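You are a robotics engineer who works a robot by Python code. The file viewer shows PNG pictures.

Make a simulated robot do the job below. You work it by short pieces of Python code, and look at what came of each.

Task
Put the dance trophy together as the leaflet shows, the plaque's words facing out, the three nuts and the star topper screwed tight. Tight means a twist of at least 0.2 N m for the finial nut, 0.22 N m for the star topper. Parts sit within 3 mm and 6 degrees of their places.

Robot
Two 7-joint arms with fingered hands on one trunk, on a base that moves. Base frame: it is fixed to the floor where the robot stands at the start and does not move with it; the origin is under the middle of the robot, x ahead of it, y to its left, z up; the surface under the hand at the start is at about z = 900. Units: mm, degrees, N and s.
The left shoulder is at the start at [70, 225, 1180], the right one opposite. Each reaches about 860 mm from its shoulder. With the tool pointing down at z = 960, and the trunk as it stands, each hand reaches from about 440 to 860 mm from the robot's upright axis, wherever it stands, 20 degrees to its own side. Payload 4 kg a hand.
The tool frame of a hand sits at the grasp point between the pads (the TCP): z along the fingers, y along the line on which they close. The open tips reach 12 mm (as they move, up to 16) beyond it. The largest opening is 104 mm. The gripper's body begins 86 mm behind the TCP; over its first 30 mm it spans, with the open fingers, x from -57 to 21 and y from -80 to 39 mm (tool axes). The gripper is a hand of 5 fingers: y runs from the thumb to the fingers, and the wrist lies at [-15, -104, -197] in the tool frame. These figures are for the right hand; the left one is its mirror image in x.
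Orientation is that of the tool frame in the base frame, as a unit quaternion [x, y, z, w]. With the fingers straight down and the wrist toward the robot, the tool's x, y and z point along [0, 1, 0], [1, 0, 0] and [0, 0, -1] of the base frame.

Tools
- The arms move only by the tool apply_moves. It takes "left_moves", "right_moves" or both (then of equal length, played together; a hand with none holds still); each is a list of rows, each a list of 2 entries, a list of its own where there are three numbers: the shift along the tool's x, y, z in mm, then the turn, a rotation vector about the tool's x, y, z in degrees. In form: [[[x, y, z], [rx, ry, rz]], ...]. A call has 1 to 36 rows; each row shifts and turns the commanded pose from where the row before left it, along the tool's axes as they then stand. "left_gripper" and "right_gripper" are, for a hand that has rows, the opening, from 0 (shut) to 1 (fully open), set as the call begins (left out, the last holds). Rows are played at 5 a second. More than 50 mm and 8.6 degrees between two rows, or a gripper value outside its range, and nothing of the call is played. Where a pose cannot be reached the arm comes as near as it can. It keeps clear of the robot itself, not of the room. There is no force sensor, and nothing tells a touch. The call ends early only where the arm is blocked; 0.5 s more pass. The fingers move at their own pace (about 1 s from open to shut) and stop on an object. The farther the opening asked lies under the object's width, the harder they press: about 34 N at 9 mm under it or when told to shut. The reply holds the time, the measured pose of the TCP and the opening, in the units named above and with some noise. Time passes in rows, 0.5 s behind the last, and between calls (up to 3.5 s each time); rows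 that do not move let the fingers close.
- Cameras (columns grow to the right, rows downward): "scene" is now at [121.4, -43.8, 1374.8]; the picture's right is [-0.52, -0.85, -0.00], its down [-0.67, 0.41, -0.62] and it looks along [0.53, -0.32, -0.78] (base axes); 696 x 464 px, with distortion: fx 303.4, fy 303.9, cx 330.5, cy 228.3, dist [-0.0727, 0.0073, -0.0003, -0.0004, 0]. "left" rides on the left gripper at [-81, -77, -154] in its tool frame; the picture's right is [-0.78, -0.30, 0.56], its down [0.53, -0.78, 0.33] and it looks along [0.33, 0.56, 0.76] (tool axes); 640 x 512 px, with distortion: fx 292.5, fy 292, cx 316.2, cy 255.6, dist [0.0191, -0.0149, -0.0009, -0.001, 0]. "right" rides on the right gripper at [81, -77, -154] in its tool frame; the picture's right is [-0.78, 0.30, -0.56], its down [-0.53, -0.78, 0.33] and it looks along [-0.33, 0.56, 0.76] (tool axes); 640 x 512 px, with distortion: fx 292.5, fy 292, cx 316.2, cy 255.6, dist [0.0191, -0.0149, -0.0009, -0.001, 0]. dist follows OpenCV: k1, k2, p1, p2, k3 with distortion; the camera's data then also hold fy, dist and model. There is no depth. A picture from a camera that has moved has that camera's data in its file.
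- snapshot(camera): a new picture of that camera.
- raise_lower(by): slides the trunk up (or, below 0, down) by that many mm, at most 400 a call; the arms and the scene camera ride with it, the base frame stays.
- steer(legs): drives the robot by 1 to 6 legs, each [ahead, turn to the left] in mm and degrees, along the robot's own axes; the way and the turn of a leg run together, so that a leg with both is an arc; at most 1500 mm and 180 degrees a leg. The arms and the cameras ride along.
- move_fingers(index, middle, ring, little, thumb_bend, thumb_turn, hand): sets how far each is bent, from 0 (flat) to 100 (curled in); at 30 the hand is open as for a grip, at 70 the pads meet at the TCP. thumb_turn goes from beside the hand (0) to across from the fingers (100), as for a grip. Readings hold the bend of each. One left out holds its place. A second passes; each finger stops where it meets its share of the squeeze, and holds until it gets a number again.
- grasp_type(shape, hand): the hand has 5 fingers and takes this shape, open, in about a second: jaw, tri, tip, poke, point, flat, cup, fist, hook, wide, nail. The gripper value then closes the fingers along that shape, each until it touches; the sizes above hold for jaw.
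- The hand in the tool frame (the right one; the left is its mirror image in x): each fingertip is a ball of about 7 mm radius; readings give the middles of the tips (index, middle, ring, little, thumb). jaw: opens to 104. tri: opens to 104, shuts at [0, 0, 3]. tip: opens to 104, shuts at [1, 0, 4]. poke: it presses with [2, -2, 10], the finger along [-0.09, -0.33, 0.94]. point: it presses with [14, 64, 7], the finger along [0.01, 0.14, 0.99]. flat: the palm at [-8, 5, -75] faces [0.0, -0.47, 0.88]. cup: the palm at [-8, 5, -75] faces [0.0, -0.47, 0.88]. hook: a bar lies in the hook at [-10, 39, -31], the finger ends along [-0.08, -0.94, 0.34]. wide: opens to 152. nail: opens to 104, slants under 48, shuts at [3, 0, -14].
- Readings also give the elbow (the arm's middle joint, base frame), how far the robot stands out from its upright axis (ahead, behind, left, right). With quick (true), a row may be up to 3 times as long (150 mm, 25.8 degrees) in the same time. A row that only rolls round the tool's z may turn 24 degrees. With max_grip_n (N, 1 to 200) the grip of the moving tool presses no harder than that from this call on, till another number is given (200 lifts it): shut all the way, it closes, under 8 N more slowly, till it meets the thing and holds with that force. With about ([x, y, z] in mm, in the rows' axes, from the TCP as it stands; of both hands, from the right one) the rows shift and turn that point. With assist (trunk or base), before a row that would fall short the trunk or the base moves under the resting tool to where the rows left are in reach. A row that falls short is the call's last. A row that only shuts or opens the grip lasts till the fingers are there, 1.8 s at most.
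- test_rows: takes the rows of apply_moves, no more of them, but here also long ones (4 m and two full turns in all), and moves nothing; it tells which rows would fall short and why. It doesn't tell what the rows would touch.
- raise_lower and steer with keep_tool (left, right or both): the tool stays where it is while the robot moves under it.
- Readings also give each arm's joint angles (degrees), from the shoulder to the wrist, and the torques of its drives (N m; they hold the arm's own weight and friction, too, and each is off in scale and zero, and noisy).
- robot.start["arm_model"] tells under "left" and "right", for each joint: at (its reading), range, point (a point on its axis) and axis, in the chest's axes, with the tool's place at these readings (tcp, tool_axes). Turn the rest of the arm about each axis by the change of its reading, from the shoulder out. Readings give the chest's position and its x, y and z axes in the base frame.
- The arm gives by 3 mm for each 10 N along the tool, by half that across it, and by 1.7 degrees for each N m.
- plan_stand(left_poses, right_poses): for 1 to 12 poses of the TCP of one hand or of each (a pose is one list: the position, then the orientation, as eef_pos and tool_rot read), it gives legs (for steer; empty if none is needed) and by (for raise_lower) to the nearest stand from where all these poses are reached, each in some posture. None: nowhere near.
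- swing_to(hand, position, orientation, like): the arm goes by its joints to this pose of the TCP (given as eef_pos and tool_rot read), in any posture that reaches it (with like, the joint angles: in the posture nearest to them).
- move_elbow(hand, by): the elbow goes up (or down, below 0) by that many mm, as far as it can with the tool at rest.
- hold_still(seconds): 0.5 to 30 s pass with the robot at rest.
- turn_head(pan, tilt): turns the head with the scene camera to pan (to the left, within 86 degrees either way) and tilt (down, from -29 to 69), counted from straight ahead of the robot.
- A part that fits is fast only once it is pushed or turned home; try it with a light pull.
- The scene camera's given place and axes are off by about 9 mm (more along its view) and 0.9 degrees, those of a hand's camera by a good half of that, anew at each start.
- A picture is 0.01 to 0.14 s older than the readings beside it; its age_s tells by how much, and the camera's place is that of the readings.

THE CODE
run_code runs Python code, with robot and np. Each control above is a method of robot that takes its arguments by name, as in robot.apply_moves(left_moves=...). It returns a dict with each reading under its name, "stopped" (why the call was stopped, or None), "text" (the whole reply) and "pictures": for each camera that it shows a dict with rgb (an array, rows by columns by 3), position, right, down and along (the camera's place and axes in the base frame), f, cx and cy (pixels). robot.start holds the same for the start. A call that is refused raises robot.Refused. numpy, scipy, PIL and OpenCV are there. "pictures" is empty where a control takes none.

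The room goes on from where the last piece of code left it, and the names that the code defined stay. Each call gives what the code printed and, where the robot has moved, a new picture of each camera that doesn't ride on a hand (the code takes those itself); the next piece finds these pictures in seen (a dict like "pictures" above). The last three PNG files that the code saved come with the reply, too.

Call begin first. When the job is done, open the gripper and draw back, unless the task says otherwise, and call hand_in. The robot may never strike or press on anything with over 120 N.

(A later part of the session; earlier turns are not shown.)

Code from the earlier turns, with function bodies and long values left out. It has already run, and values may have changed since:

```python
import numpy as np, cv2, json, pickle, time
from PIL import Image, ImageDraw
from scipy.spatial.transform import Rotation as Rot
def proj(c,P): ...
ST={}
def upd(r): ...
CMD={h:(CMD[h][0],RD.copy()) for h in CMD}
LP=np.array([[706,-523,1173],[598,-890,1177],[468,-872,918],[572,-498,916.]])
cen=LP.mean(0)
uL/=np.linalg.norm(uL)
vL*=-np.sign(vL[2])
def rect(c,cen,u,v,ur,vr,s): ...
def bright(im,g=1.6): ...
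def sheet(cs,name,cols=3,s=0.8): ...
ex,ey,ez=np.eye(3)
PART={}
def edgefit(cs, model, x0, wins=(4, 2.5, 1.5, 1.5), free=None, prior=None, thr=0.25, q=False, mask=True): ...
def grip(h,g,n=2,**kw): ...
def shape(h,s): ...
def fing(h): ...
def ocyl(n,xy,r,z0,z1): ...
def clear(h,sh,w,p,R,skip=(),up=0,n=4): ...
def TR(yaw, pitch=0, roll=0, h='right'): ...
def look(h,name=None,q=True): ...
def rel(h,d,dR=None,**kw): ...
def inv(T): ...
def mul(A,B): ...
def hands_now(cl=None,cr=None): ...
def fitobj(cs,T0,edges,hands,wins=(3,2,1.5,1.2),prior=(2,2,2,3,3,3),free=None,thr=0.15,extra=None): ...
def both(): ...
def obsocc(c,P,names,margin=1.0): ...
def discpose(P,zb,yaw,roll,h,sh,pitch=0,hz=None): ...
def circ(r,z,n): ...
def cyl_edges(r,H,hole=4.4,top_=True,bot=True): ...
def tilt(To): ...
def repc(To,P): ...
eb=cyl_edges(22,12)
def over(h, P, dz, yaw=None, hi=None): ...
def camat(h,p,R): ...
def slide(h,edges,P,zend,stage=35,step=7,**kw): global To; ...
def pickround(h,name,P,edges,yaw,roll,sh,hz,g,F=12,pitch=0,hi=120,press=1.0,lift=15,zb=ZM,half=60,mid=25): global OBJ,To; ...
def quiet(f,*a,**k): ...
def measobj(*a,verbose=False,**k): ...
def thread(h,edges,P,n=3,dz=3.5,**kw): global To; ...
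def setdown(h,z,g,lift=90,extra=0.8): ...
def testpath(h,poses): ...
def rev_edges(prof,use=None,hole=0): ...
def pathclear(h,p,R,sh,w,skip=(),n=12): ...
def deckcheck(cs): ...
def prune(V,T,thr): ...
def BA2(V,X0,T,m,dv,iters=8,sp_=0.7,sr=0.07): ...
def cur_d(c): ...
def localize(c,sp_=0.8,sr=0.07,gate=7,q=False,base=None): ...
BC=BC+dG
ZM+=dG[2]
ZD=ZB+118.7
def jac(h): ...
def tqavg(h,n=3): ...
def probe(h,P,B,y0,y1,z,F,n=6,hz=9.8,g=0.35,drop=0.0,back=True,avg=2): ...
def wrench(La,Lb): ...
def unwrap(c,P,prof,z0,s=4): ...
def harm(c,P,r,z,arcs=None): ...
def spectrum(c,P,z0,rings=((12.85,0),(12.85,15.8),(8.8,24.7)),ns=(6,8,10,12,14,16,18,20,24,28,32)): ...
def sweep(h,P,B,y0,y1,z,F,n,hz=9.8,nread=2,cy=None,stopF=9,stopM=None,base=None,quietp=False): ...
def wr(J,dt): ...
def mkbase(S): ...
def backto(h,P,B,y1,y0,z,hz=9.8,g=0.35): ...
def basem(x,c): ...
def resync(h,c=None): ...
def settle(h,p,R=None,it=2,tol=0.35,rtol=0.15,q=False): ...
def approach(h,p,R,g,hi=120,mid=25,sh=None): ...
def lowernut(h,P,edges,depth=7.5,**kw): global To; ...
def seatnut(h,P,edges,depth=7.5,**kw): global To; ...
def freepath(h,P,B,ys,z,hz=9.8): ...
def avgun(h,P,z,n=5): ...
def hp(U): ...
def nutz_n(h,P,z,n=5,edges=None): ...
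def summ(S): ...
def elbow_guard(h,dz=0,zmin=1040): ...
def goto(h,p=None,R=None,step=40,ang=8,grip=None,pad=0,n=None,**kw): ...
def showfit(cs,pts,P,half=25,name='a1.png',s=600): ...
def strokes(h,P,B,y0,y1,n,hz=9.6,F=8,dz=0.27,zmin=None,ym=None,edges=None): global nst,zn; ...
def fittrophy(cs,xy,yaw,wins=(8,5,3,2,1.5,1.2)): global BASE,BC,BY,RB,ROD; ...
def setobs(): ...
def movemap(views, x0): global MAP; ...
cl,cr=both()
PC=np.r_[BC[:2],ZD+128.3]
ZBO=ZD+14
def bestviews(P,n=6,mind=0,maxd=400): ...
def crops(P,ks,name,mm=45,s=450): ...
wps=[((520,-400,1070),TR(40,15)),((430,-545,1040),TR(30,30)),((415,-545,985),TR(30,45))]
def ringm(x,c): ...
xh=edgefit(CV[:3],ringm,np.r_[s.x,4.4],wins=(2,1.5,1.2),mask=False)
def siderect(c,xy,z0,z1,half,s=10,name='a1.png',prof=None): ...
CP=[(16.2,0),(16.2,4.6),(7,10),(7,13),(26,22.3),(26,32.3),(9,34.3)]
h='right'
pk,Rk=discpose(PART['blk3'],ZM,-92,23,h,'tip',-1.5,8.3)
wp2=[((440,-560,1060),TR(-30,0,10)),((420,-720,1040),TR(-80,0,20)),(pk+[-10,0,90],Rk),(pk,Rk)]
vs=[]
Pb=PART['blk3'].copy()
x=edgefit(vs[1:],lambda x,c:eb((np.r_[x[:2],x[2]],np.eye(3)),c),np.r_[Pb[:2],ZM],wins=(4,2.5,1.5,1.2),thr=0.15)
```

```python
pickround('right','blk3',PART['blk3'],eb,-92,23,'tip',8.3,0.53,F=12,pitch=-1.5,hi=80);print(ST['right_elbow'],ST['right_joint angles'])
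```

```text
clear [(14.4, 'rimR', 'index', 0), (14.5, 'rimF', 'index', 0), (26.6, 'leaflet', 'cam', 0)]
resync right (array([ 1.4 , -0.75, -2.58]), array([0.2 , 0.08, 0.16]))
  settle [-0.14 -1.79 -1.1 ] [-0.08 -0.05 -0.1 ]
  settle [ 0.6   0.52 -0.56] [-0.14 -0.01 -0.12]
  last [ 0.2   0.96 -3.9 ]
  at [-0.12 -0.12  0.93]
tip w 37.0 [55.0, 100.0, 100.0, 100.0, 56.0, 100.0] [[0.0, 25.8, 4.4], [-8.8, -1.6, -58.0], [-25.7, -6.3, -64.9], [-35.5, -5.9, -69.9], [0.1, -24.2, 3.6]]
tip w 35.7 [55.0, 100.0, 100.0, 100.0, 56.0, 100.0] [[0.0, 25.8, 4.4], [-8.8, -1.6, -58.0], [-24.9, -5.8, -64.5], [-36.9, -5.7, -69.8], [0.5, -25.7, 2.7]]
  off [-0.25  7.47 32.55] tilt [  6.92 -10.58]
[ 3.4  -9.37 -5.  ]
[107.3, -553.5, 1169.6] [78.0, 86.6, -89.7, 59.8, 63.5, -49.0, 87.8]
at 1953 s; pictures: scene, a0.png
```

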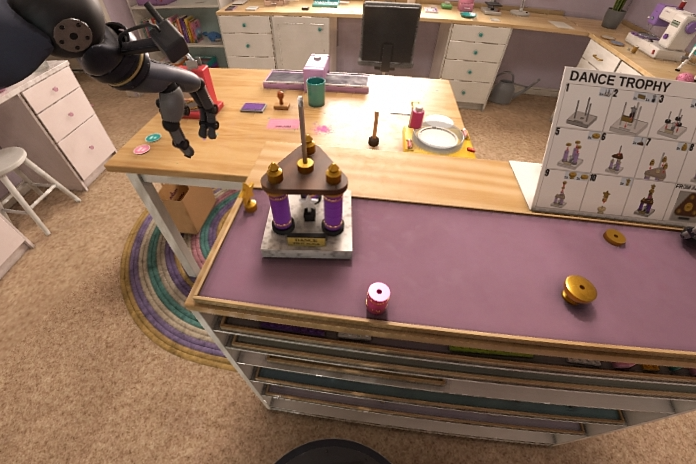

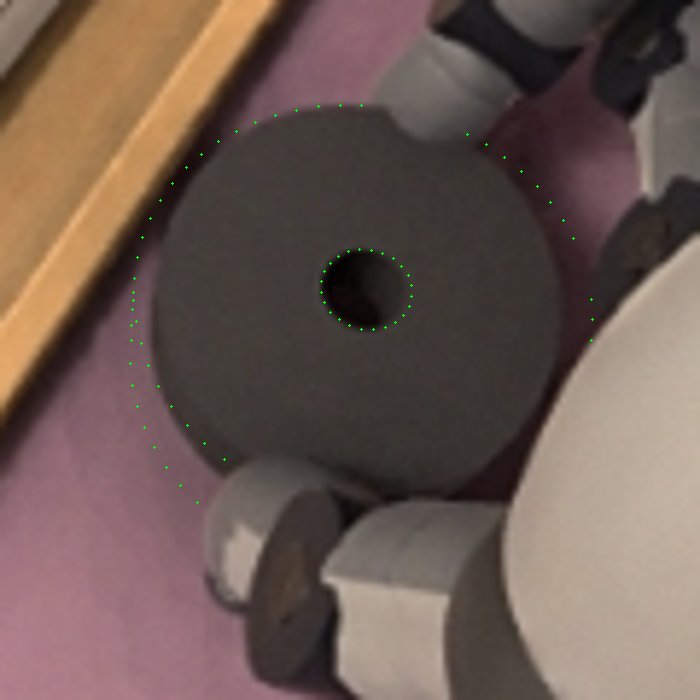

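```python
c=look(h);Tt_=c['tool'];ft=np.array(ST['right_fingertips']);gc=Tt_[0]+Tt_[1]@((ft[0]+ft[4])/2);print(gc,ft[[0,4]])
hn=hands_now(cl,c)
res_=[]
for a in (-30,-20,-10,0,10,20,30):
    Rr_=Rot.from_rotvec(Tt_[1][:,1]*np.radians(a)).as_matrix();T0=(gc-Rr_@[0,0,7.5],Rr_)
    T_,x=quiet(fitobj,[c],T0,eb,hn,wins=(8,5,3,2,1.5,1.2),prior=(2,2,2,4,4,3))
    f=edgefit.s.fun;print(a,T_[0],tilt(T_),len(f),(abs(f)<0.5).sum(),np.median(abs(f)).round(2),mul(inv(Tt_),T_)[0]);res_.append(((abs(f)<0.5).sum(),T_,fitobj.pts[0]))
b=max(res_,key=lambda t:t[0]);showfit([c],[b[2]],gc,half=60,s=800)
```

```text
[ 460.81 -815.12  931.43] [[  0.   25.8   4.4]
 [  0.5 -25.7   2.7]]
-30 [ 462.19 -801.17  950.08] [  8.04 -15.19] 62 37 0.37 [  8.15 -14.41 -12.97]
-20 [ 462.14 -808.29  934.6 ] [ -0.87 -10.64] 69 42 0.27 [ 2.38 -6.9   1.21]
-10 [ 460.51 -815.56  921.13] [ 1.04 -0.72] 79 74 0.12 [-4.03  0.77 12.91]
0 [ 460.55 -815.28  921.87] [ 1.18 -0.7 ] 78 74 0.1 [-3.71  0.46 12.25]
10 [ 467.49 -790.74  983.61] [-9.82  6.33] 51 29 0.31 [ 25.62 -25.9  -41.67]
20 [ 468.59 -802.3   969.25] [-15.96  31.97] 56 33 0.45 [ 21.57 -14.03 -28.11]
30 [ 464.63 -815.52  933.85] [-14.91  24.27] 62 43 0.22 [4.72 0.24 2.82]
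at 1953 s; pictures: a1.png
```

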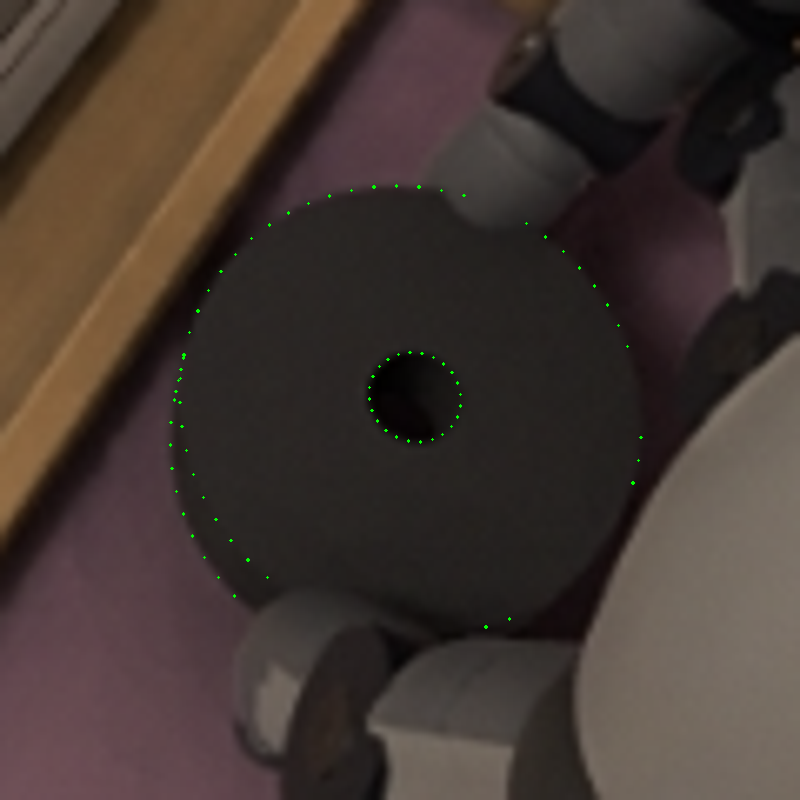

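```python
OBJ=mul(inv(Tt_),res_[3][1]);h='right'
rel(h,[-8,0,30],step=10)
for P_,yaw in (((420,-720,1020),-80),((440,-560,1050),-30),((480,-400,1070),25)):
    p,R=over(h,np.array(P_,float),0,yaw);print(pathclear(h,p,R,'tip',44));r=goto(h,p,R,step=22,ang=6);print(ST['right_elbow'],ST['right_joint angles'])
    if r['stopped']:break
def lift_trunk(by):
    z0=ST['chest position'][2];r=upd(robot.raise_lower(by=by));print(r['stopped'],ST['chest position'][2]-z0)
    for k in ('left','right'):
        CMD[k]=(CMD[k][0]+[0,0,by],CMD[k][1]);resync(k)
lift_trunk(120)
To=measobj(h,eb,obs=False,half=60,wins=(3,2,1.5,1.2),prior=(2,2,2,3,3,3));print(OBJ[0],tilt(To))
poC=np.array([545,150,1170.]);RoC=TR(-62,25,0,'left');cc=camat('left',poC,RoC);print(cc['position'],proj(cc,np.array([PC,np.r_[BC[:2],ZBO],PC+[0,0,60]])),pathclear('left',poC,RoC,'tri',46))
testpath('left',[(poC,RoC)])
testpath(h,[over(h,np.array([540,-200,1215.]),0,70),over(h,PC,25,83),over(h,np.r_[BC[:2],ZBO],0,83)])
```

```text
(34.3, 'leaflet', 'cam', 0)
[8.7, -549.5, 1184.1] [83.6, 104.4, -79.0, 91.8, 63.1, -62.5, 82.2]
(79.4, 'leaflet', 'index', 0)
[2.7, -548.3, 1186.9] [87.1, 105.7, -77.0, 101.0, 95.0, -57.7, 33.7]
(44.0, 'leaflet', 'palm', 0)
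[127.7, -550.9, 1184.5] [87.9, 83.8, -74.1, 91.5, 120.5, -73.9, -9.5]
None 119.5
resync left (array([-0.28,  1.47, -1.2 ]), array([0.03, 0.02, 0.19]))
resync right (array([-1.45, -0.18, -0.  ]), array([-0.19,  0.08, -0.09]))
[-4.22  1.13 13.68] [ 0.62 -0.01]
[ 406.69  233.92 1273.42] [[335.88 174.79]
 [395.63 249.33]
 [294.7  123.26]] (98.3, 'nL', 'index', 0)
4 ['every row is in reach']
9 ['every row is in reach']
at 1963 s; pictures: scene, a0.png
```

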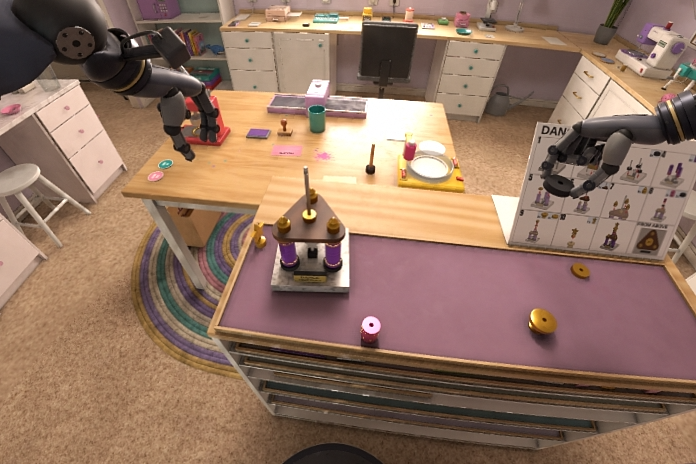

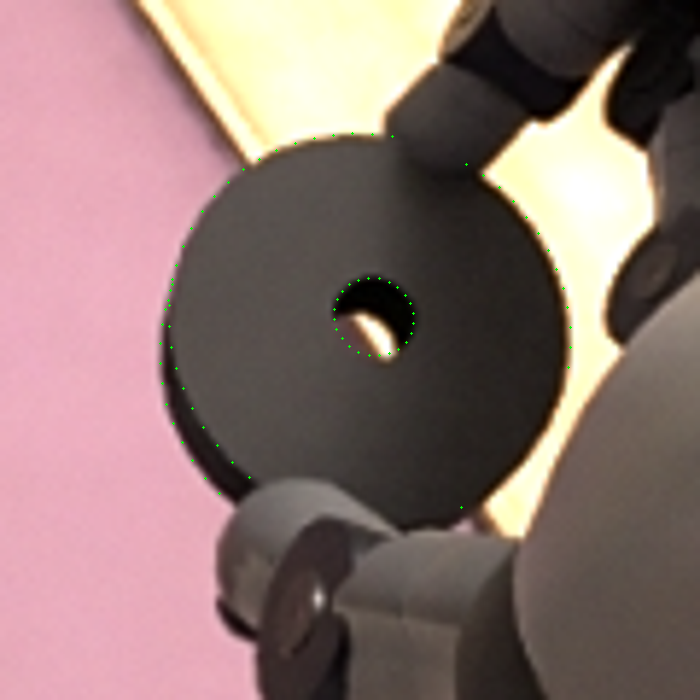

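```python
goto('left',poC,RoC,step=25,ang=7,pad=1);print(ST['left_elbow'])
p,R=over(h,np.array([540,-200,1215.]),0,70);goto(h,p,R,step=25,ang=6)
p,R=over(h,np.r_[BC[0],BC[1]-70,1215.],0,83);goto(h,p,R,step=22,ang=6,pad=2);print(ST['right_elbow'],ST['right_joint angles'])
cl=look('left',q=False);cr=look('right',q=False)
def rodC_edges(T,c):
    p,R=T;cam=R.T@(c['position']-p);d=np.hypot(*cam[:2]);a0=np.arctan2(cam[1],cam[0]);da=np.arccos(4/d);zz=np.linspace(-60,-18,15)
    P=np.vstack([np.c_[np.full(15,4*np.cos(a0+s*da)),np.full(15,4*np.sin(a0+s*da)),zz] for s in(-1,1)]);Tn=np.tile(ez,(30,1))
    a,b,N=circ(2.9,0,16);return np.vstack([P,a])@R.T+p,np.vstack([Tn,b])@R.T,np.ones(46,bool)
def measrod(cs,show=True):
    Tr,x=fitobj(cs,(PC,np.eye(3)),rodC_edges,hands_now(cl,cr),wins=(4,2.5,1.5,1.2),free=[0,1,2],prior=(2,2,2,1,1,1));print('rod',x[:3],Tr[0])
    if show: showfit(cs,fitobj.pts,PC-[0,0,20],half=45)
    return Tr[0]
Pr=measrod([cl,cr]);OC=('rodC','nL','nR','nB')
To=measobj(h,eb,half=60,occ=OC,wins=(3,2,1.5,1.2));print(OBJ[0],tilt(To));fing(h)
sheet([cl,cr],'a2.png',2,1)
```

```text
[236.5, 511.1, 1293.4]
[387.2, -319.0, 1331.3] [94.2, 20.0, -75.8, 51.4, 125.3, -94.2, -36.2]
loc left inl 117 / 159 d [ 0.22 -0.63 -0.66  0.03  0.09 -0.  ] sd [0.17 0.22 0.24]
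loc right inl 53 / 71 d [-0.28  0.25 -0.31  0.12 -0.   -0.03] sd [0.33 0.37 0.45]
  views 2 n 81 med px 0.21 sd [0.11 0.18 0.19]
rod [ 0.38 -0.32  1.05] [ 572.13    5.52 1181.68]
[-3.66  0.55 12.31] [ 0.77 -0.64]
tip w 35.5 [55.0, 100.0, 100.0, 100.0, 57.0, 100.0] [[0.0, 25.8, 4.4], [-8.8, -1.6, -58.0], [-24.9, -5.8, -64.5], [-36.9, -5.7, -69.8], [0.5, -25.7, 2.7]]
at 1970 s; pictures: scene, a1.png, a0.png, a2.png
```

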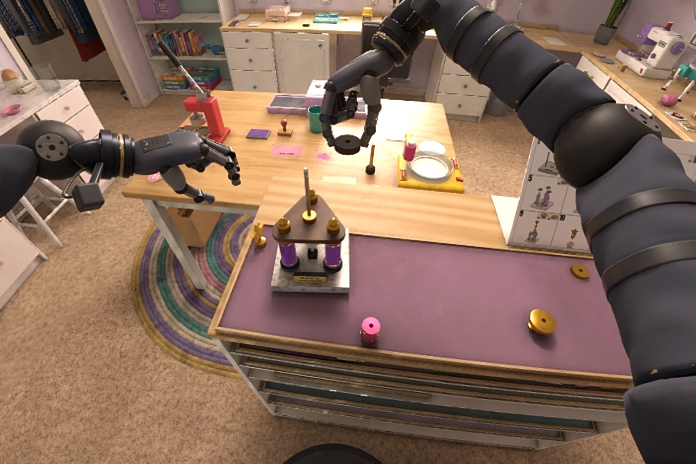

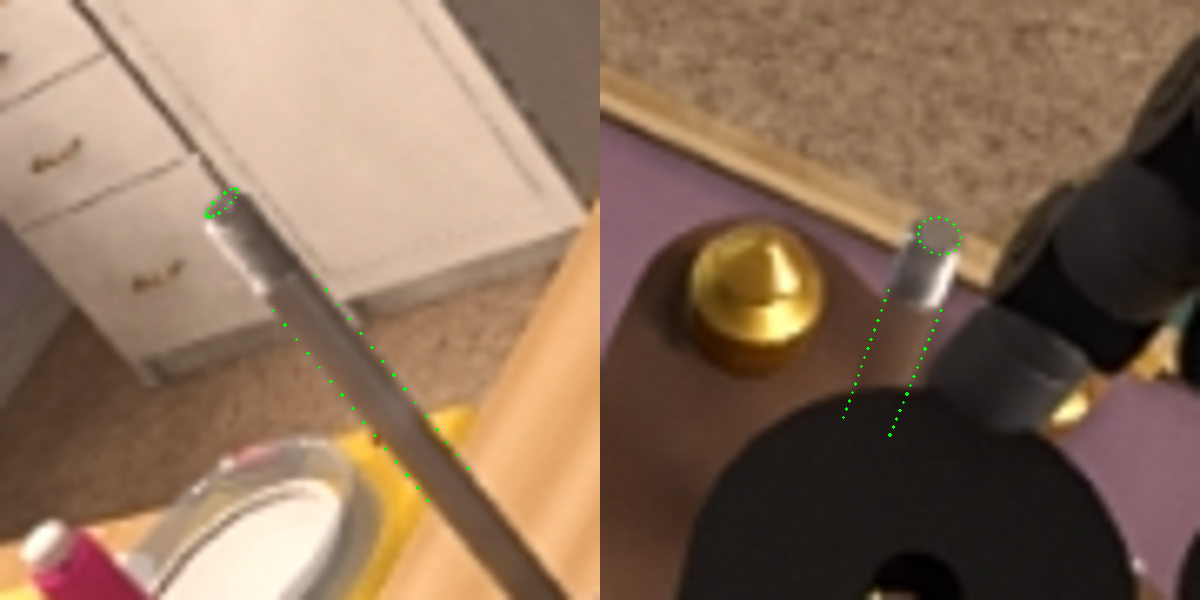

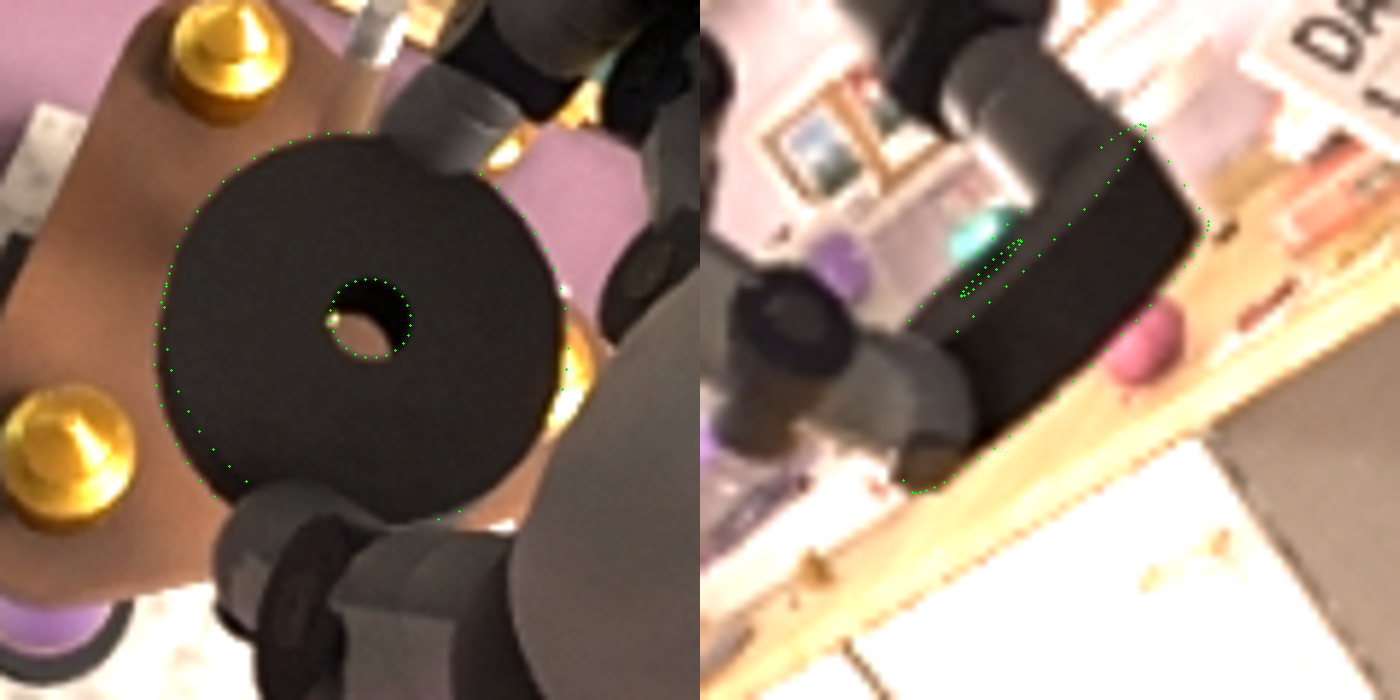

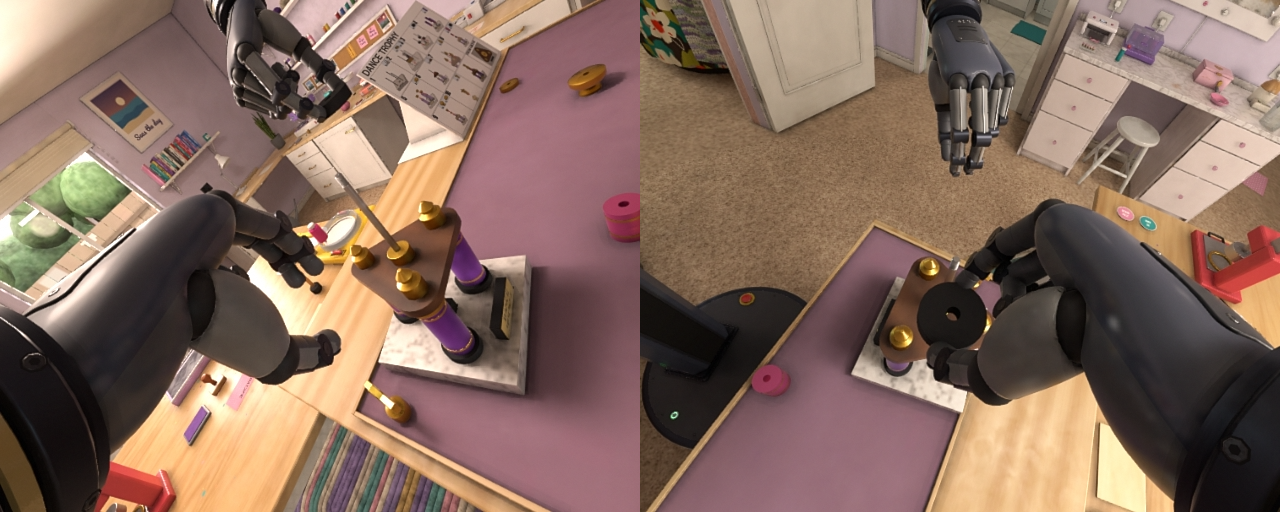

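```python
rs=[Pr]
for i in range(3): cl,cr=both();rs.append(quiet(measrod,[cl,cr],False))
print(np.array(rs));PC=np.mean(rs,0);ocyl('rodC',PC,4,ZD,PC[2])
p,R=over(h,PC,25,83);goto(h,p,R,step=15);p,R=over(h,PC,12,83);goto(h,p,R,step=6,pad=2)
OC=('nL','nR','nB')
To=measobj(h,eb,half=50,occ=OC,wins=(3,2,1.5,1.2),more=[PC+circ(3,0,12)[0]]);repc(To,PC)
x=quiet(fitobj,[cl],(PC,np.eye(3)),rodC_edges,hands_now(cl,cr),wins=(2.5,1.5,1.2),free=[0,1,2],prior=(1,1,1,1,1,1))[1];print(x[:3],ST['right_joint angles'],ST['right_elbow'])
```

```text
[[ 572.13    5.52 1181.68]
 [ 572.04    5.54 1181.68]
 [ 572.1     5.6  1181.54]
 [ 572.05    5.39 1181.75]]
  off [ 1.76 -0.08 12.28] tilt [0.13 0.46]
[ 0.38 -0.35 -0.06] [93.6, 11.7, -78.2, 48.3, 124.3, -88.7, -35.0] [397.5, -270.0, 1324.8]
at 1973 s; pictures: scene, a0.png
```

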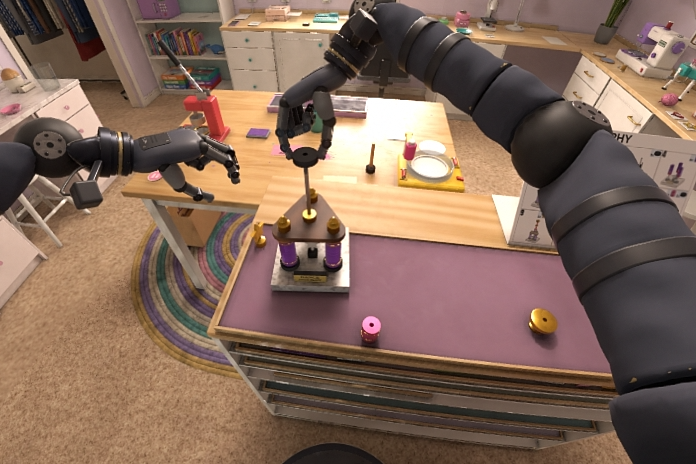

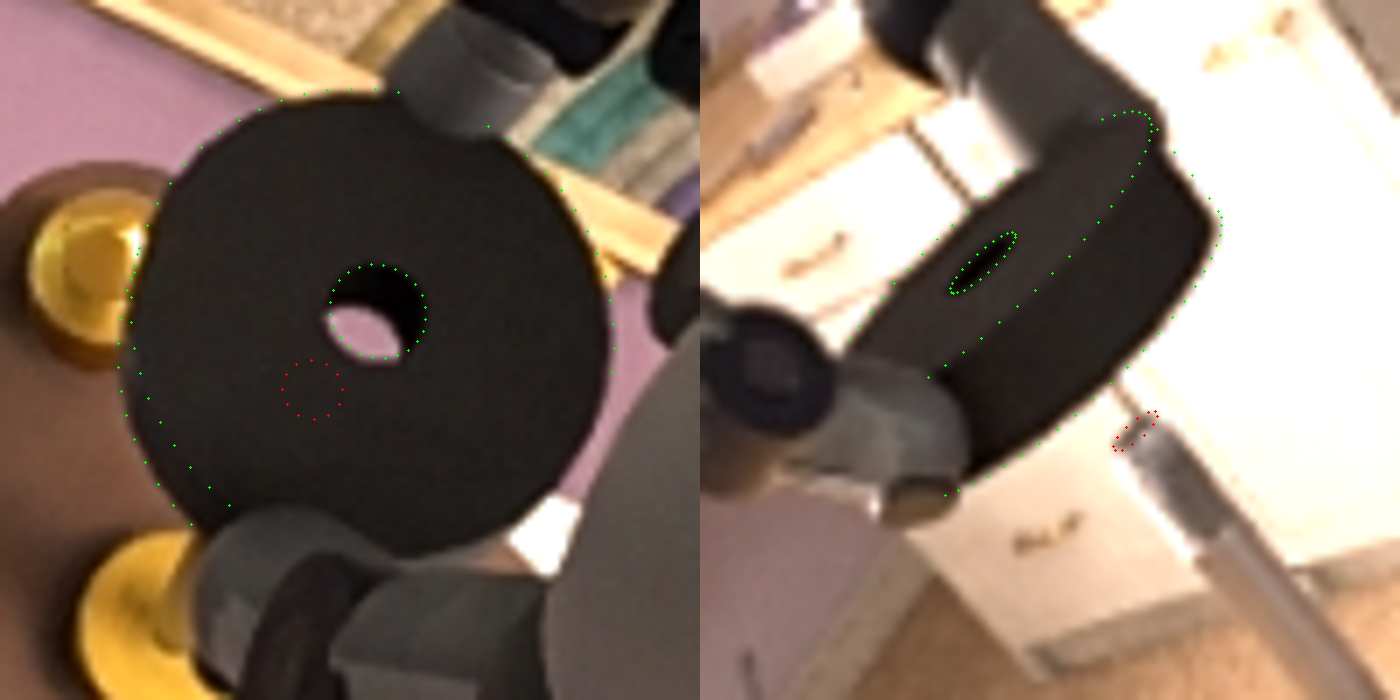

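```python
PC=PC+[0.1,-0.1,0]
ok=thread(h,eb,PC,half=50,occ=OC);print(ok);fing(h)
```

```text
off [ 0.3  -0.2   4.64] tilt [-0.22  0.08]
  off [-1.92 -0.13  0.35] tilt [-1.01  0.03]
    [-2.22 -0.22  0.06]
  off [-0.22  0.15 -3.34] tilt [0.46 0.86]
    [-0.87 -0.25  0.06]
  off [-0.82  0.35 -5.8 ] tilt [0.05 1.25]
    [-1.64  0.56  0.97]
  off [-0.05 -0.37 -9.46] tilt [-0.06 -0.48]
    [-0.86  0.34  0.43]
True
tip w 30.7 [58.0, 100.0, 100.0, 100.0, 59.0, 100.0] [[0.8, 21.9, 3.8], [-8.8, -1.6, -58.0], [-24.9, -5.8, -64.5], [-36.9, -5.7, -69.8], [-0.4, -22.9, 2.9]]
at 1978 s; pictures: scene, a0.png
```

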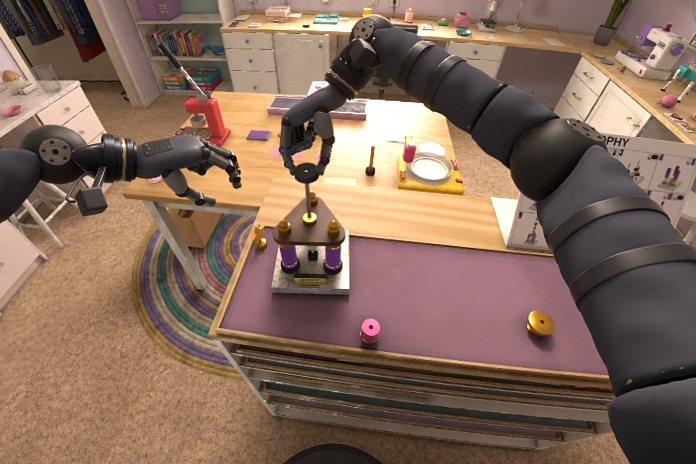

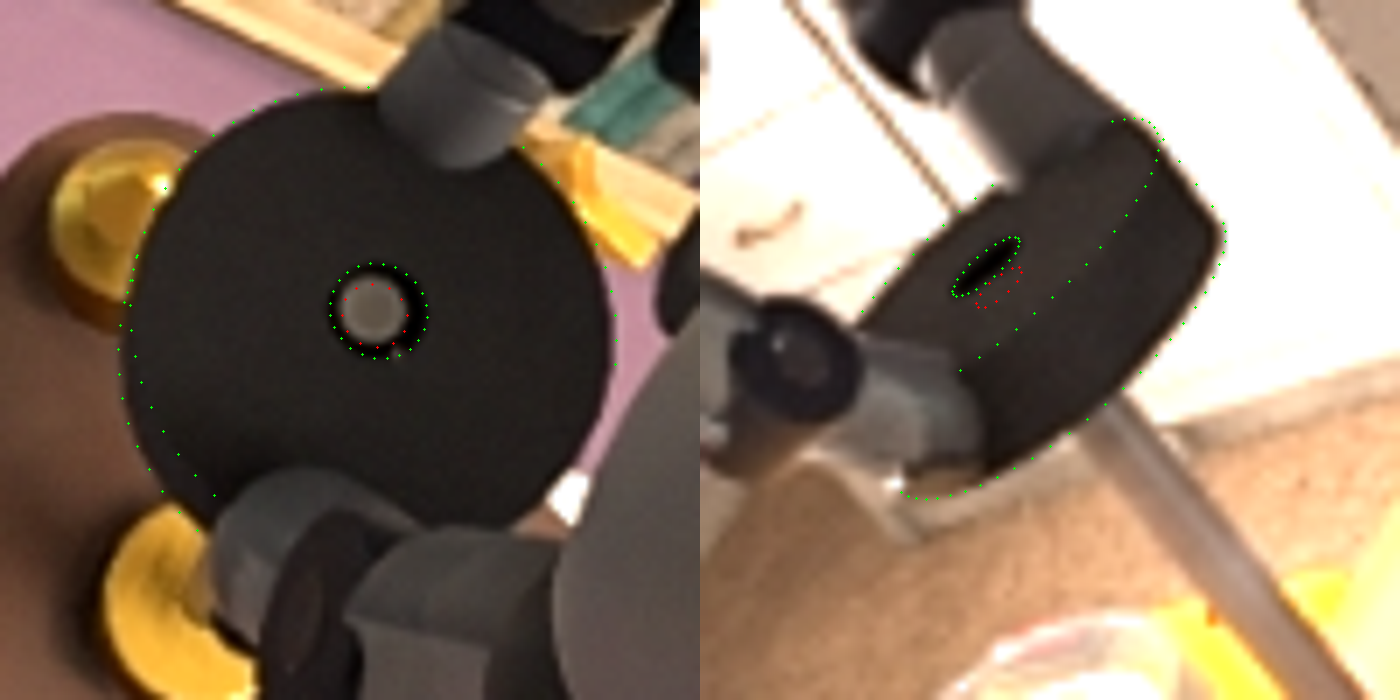

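```python
OC=('rodC','nL','nR','nB')
rel(h,[0,0,-10],step=3,pad=0)
To=measobj(h,eb,half=50,occ=OC);repc(To,PC);fing(h)
ok=slide(h,eb,PC,ZBO,stage=30,step=6,half=55,occ=OC);print(ok,ST['right_elbow'],ST['right_joint angles']);fing(h)
```

```text
off [  0.11  -0.33 -19.19] tilt [0.84 1.15]
tip w 30.7 [57.0, 100.0, 100.0, 100.0, 58.0, 100.0] [[0.1, 22.8, 4.0], [-8.8, -1.6, -58.0], [-24.9, -5.8, -64.5], [-36.9, -5.7, -69.8], [0.0, -21.9, 2.6]]
  off [ 0.1   0.43 66.67] tilt [0.7  2.32]
   (array([1.13, 0.45, 1.49]), array([-0.01, -0.02,  0.32])) [(11.1, 'rodC', 'mid', 0), (50.1, 'nR', 'thumb', 0)]
  off [-0.48 -0.2  35.22] tilt [0.04 1.17]
   (array([0.15, 0.19, 0.74]), array([0.01, 0.01, 0.29])) [(10.1, 'rodC', 'mid', 0), (23.8, 'nR', 'thumb', 0)]
  off [-0.1  -0.2   4.58] tilt [-0.07  0.03]
   (array([0.74, 0.09, 0.78]), array([0.05, 0.06, 0.28])) [(10.9, 'rodC', 'mid', 0), (11.2, 'boss', 'index', 0)]
  off [0.25 0.12 3.12] tilt [0.23 0.6 ]
   (array([0.89, 0.35, 1.08]), array([0.02, 0.06, 0.28])) [(10.3, 'boss', 'index', 0), (11.1, 'rodC', 'mid', 0)]
True [394.6, -278.1, 1262.3] [82.6, 13.3, -82.2, 51.2, 121.6, -79.1, -42.0]
tip w 31.5 [58.0, 100.0, 100.0, 100.0, 59.0, 100.0] [[-0.6, 22.1, 3.8], [-8.8, -1.6, -58.0], [-24.9, -5.8, -64.5], [-36.9, -5.7, -69.8], [-0.3, -21.6, 3.5]]
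at 1985 s; pictures: scene, a0.png
```

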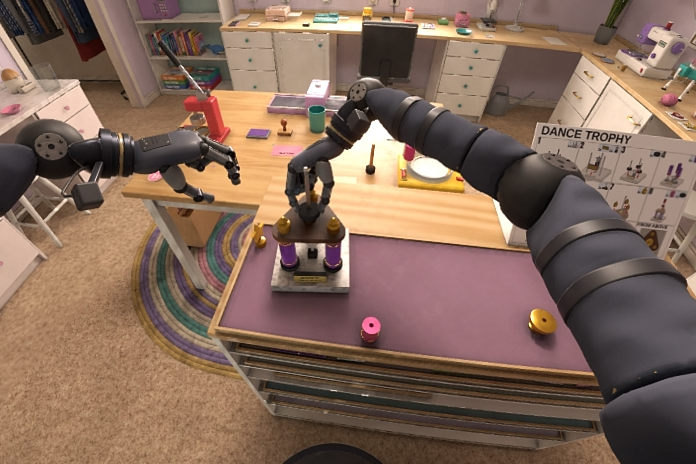

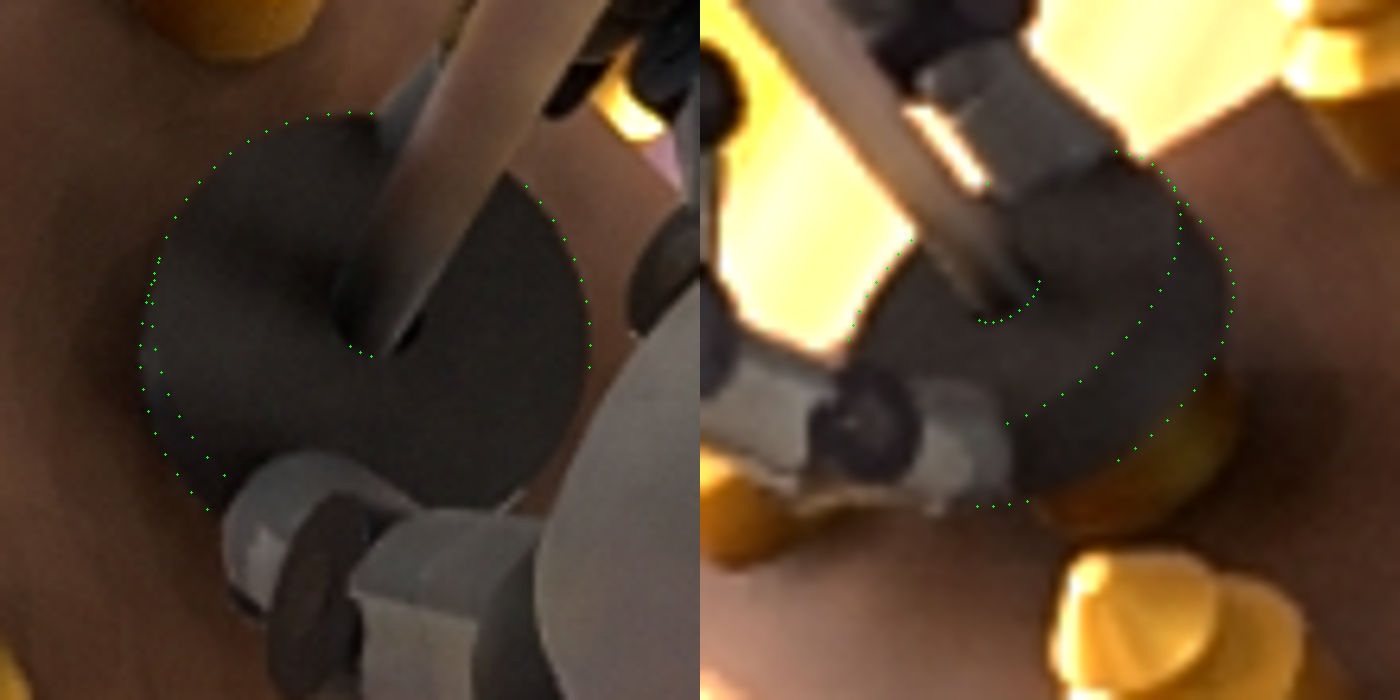

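```python
print(clear(h,'tip',62,cr['tool'][0]-[0,0,3.5],cr['tool'][1],skip=('boss',),up=130))
setdown(h,ZBO,0.53,lift=140,extra=0.5)
cl,cr=both()
def checkpart(edges,z,cs=None,name='a1.png',half=55,hz=6,occ=('rodC','nL','nR','nB')):
    cs=cs or [cl,cr];T0=(np.r_[PC[:2],z],np.eye(3))
    T_,x=fitobj(cs,T0,edges,hands_now(cl,cr),wins=(3,2,1.5,1.2),extra=lambda c,P:~obsocc(c,P,occ));print('part off',x);showfit(cs,fitobj.pts,T0[0]+[0,0,hz],half=half,name=name);return T_
T_=checkpart(eb,ZBO);ocyl('dC',PC,22,ZBO,ZBO+12)
```

```text
[(9.9, 'nL', 'index', 0), (10.4, 'nR', 'thumb', 0), (10.5, 'nB', 'ring', 0), (11.1, 'rodC', 'mid', 0)]
tip w 53.8 [49.0, 93.0, 95.0, 96.0, 49.0, 100.0] [[-0.1, 34.4, 3.7], [-9.1, -3.4, -47.6], [-24.2, -7.0, -55.8], [-35.8, -7.7, -62.3], [0.1, -35.4, 2.7]]
  views 2 n 148 med px 0.13 sd [0.12 0.13 0.13 0.43 0.47 1.81]
part off [ 0.41  0.57  0.12  0.24 -0.34  0.93]
at 1990 s; pictures: scene, a1.png
```

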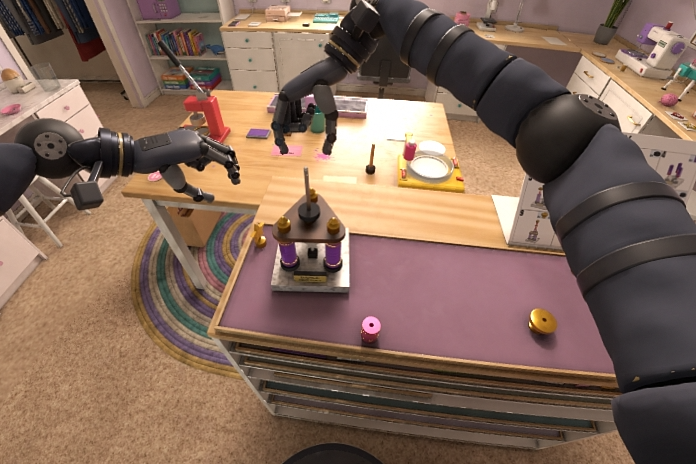

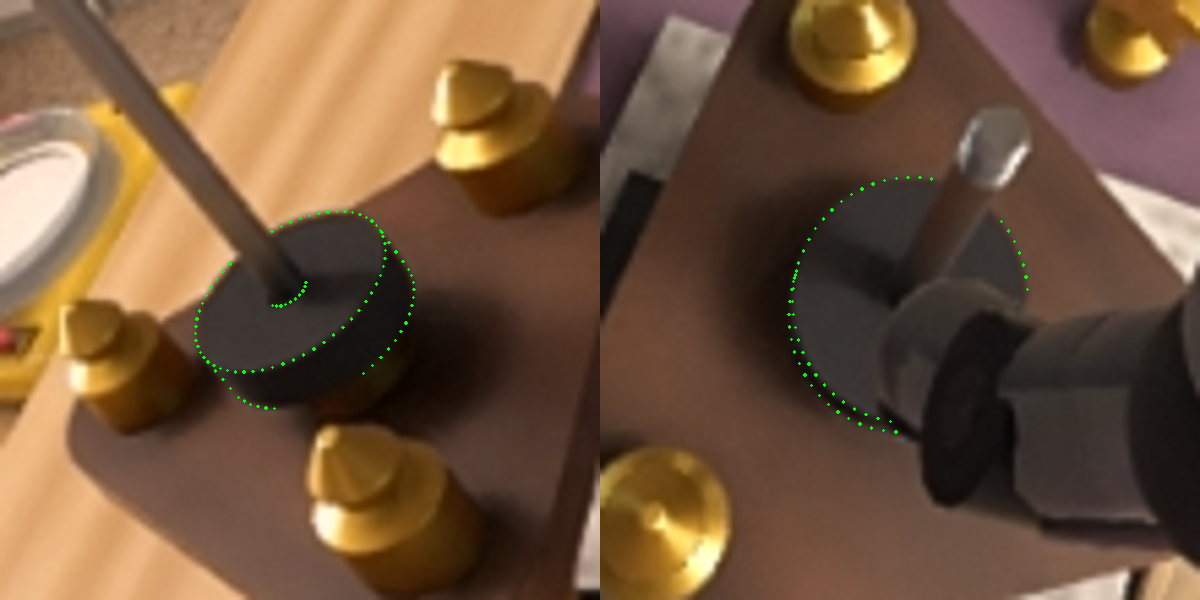

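```python
ek=cyl_edges(17,45,bot=False)
for roll in (0,10):
  for y in (20,40,60,80):
    print(roll,y,clear(h,'tri',57,*discpose(PC,ZBO+12,y,roll,h,'tri',0,34),skip=('dC',),n=2,up=100),clear(h,'tri',57,*discpose(PART['pink'],ZM,y,roll,h,'tri',0,34),skip=('pink',),n=1,up=150))
resync(h,cr)
w=[(np.array([500,-150,1215.]),TR(60,0,10)),(np.array([400,-120,1100.]),TR(40,0,0))]
print(pathclear(h,*w[0],'tip',62));testpath(h,w+[discpose(PART['pink'],ZM,40,0,h,'tri',0,34)])
goto(h,*w[0],step=25);shape(h,'tri');grip(h,0.48,3);print(pathclear(h,*w[1],'tri',57));goto(h,*w[1],step=25,pad=2)
cl,cr=both()
x=edgefit([cr,cl],lambda x,c:ek((np.r_[x[:2],x[2]],np.eye(3)),c),np.r_[PART['pink'][:2],ZM],wins=(3,2,1.5,1.2),thr=0.15);print(x,ST['right_elbow'])
showfit([cr],[ek((x,np.eye(3)),c)[0][ek((x,np.eye(3)),c)[2]] for c in [cr]],x+[0,0,25],half=60)
```

```text
0 20 [(10.6, 'rodC', 'palm', 0), (19.5, 'nB', 'mid', 0)] [(19.3, 'rimN', 'thumb', 0)]
0 40 [(10.6, 'rodC', 'palm', 0), (17.0, 'nR', 'thumb', 0)] [(20.5, 'rimN', 'thumb', 0)]
0 60 [(10.6, 'rodC', 'palm', 0), (16.4, 'nR', 'thumb', 0)] [(25.2, 'rimN', 'thumb', 0)]
0 80 [(10.6, 'rodC', 'palm', 0), (20.2, 'nR', 'thumb', 0)] [(24.7, 'rimN', 'index', 0)]
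10 20 [(11.3, 'rodC', 'palm', 0), (18.1, 'nB', 'mid', 0)] [(19.3, 'rimN', 'thumb', 0)]
10 40 [(11.3, 'rodC', 'palm', 0), (17.0, 'nR', 'thumb', 0)] [(20.5, 'rimN', 'thumb', 0)]
10 60 [(11.3, 'rodC', 'palm', 0), (16.4, 'nR', 'thumb', 0)] [(24.6, 'mat', 'mid', 0)]
10 80 [(11.3, 'rodC', 'palm', 0), (20.2, 'nR', 'thumb', 0)] [(24.6, 'mat', 'mid', 0)]
resync right (array([-0.16,  0.34,  0.33]), array([ 0.06, -0.07,  0.28]))
(26.0, 'rodC', 'index', 0)
6 ['every row is in reach']
(86.4, 'nR', 'mid', 0)
  views 2 n 189 med px 0.2 [ 381.02 -100.45  907.86] [256.5, -500.2, 1303.9]
at 1999 s; pictures: scene, a1.png
```

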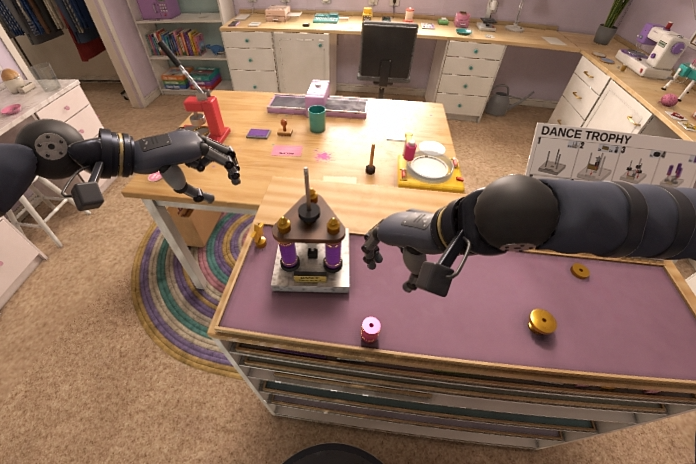

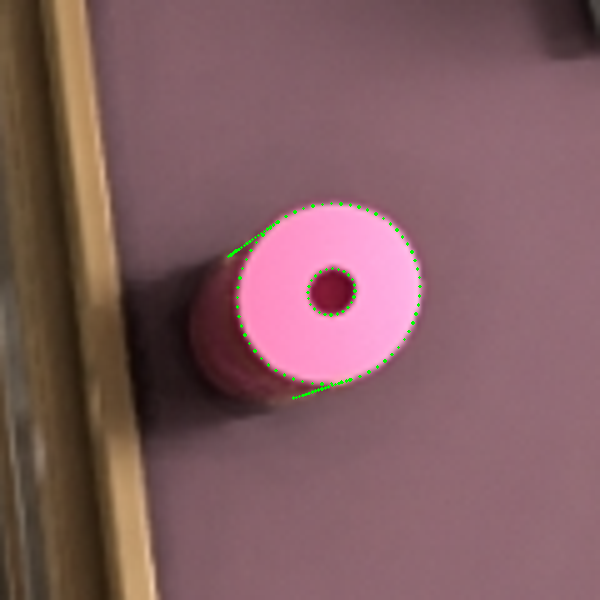

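```python
PART['pink']=np.r_[x[:2],952.9]
pickround('right','pink',PART['pink'],ek,40,0,'tri',35,0.48,F=12,hi=100,half=60,mid=25);print(ST['right_elbow'],ST['right_joint angles'])
```

```text
clear [(22.6, 'rimN', 'thumb', 0), (53.7, 'base', 'mid', 0), (77.6, 'deck', 'mid', 80)]
resync right (array([0.72, 0.19, 0.1 ]), array([-0.13,  0.14, -0.17]))
  settle [ 0.41  0.11 -0.62] [ 0.09 -0.16  0.14]
  settle [-0.22  0.05 -0.66] [-0.21  0.32 -0.24]
  last [ 0.69 -1.07 -4.15]
  at [ 0.6  -0.51  0.18]
tri w 24.2 [61.0, 62.0, 100.0, 100.0, 60.0, 100.0] [[9.4, 19.9, 3.6], [-9.5, 17.3, 3.9], [-24.5, -6.9, -65.1], [-37.9, -6.1, -70.5], [-0.3, -21.4, 2.6]]
tri w 24.8 [61.0, 63.0, 100.0, 100.0, 60.0, 100.0] [[9.4, 19.9, 3.6], [-9.4, 17.9, 3.5], [-24.9, -4.8, -66.9], [-36.6, -5.2, -71.0], [1.2, -22.2, 3.1]]
  off [ 0.73 -0.74 14.38] tilt [-0.84  1.52]
[-0.1  -0.89 37.67]
[270.8, -480.4, 1224.3] [71.8, 54.0, -102.8, 135.4, 30.7, -55.3, 58.2]
at 2007 s; pictures: scene, a0.png
```

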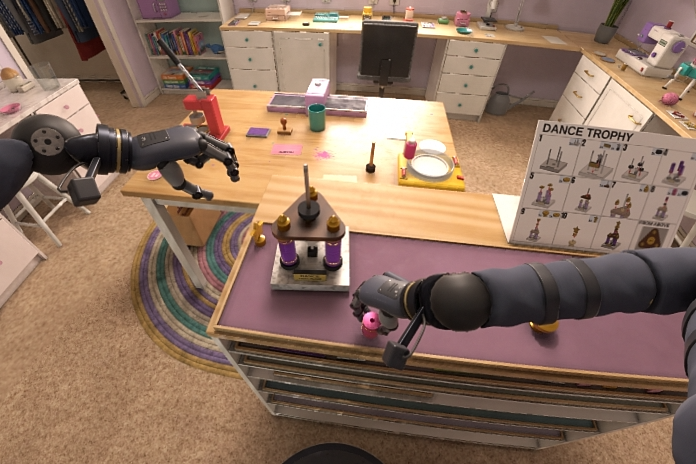

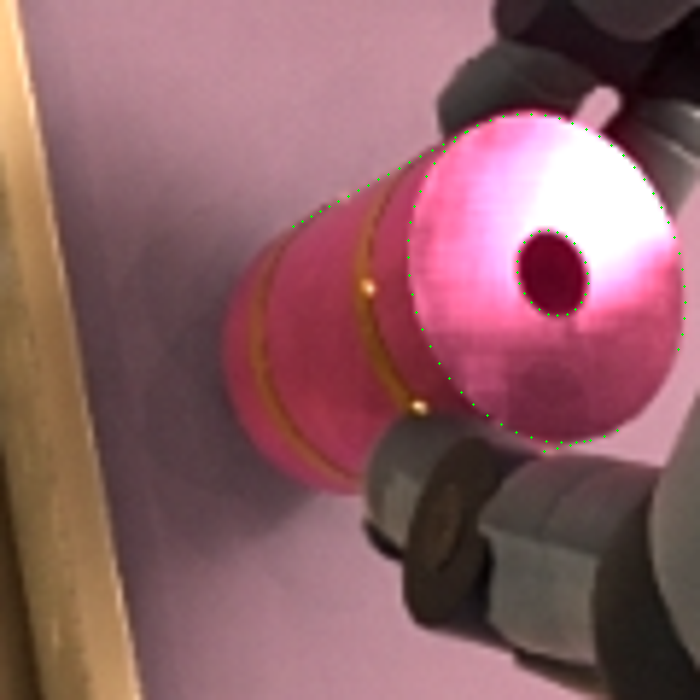

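```python
ek2=cyl_edges(17,45)
w=[over(h,np.array([420,-140,1080.]),0,45),over(h,np.array([500,-130,1205.]),0,55),over(h,PC,24,55),over(h,PC,12,55)]
testpath(h,w+[over(h,np.r_[PC[:2],ZBO+12],0,55)])
for i,(p,R) in enumerate(w):
    print(pathclear(h,p,R,'tri',32));r=goto(h,p,R,step=25 if i<3 else 6,ang=6,pad=2 if i==3 else 0)
    if r['stopped']:break
OC=('nL','nR','nB')
To=measobj(h,ek2,half=70,occ=OC,wins=(3,2,1.5,1.2),more=[PC+circ(3,0,12)[0]],verbose=True);repc(To,PC);print(OBJ[0],ST['right_joint angles'])
x=quiet(fitobj,[cl],(PC,np.eye(3)),rodC_edges,hands_now(cl,cr),wins=(2.5,1.5,1.2),free=[0,1,2],prior=(1,1,1,1,1,1))[1];print(x[:3])
```

```text
9 ['every row is in reach']
(37.3, 'rimN', 'thumb', 0)
(101.8, 'nR', 'mid', 0)
(51.1, 'rodC', 'index', 0)
(43.0, 'rodC', 'thumb', 0)
  views 2 n 235 med px 0.2 sd [0.11 0.09 0.06 0.14 0.16 1.85]
  in-hand change [-0.17 -0.01  0.37 -0.14  0.24 -0.84]
  off [ 0.71 -0.72 12.52] tilt [ 0.42 -0.01]
[ 0.05 -0.99 37.3 ] [105.2, 26.4, -89.4, 86.4, 100.5, -60.5, 7.4]
[ 0.31 -0.28 -0.18]
at 2013 s; pictures: scene, a0.png
```

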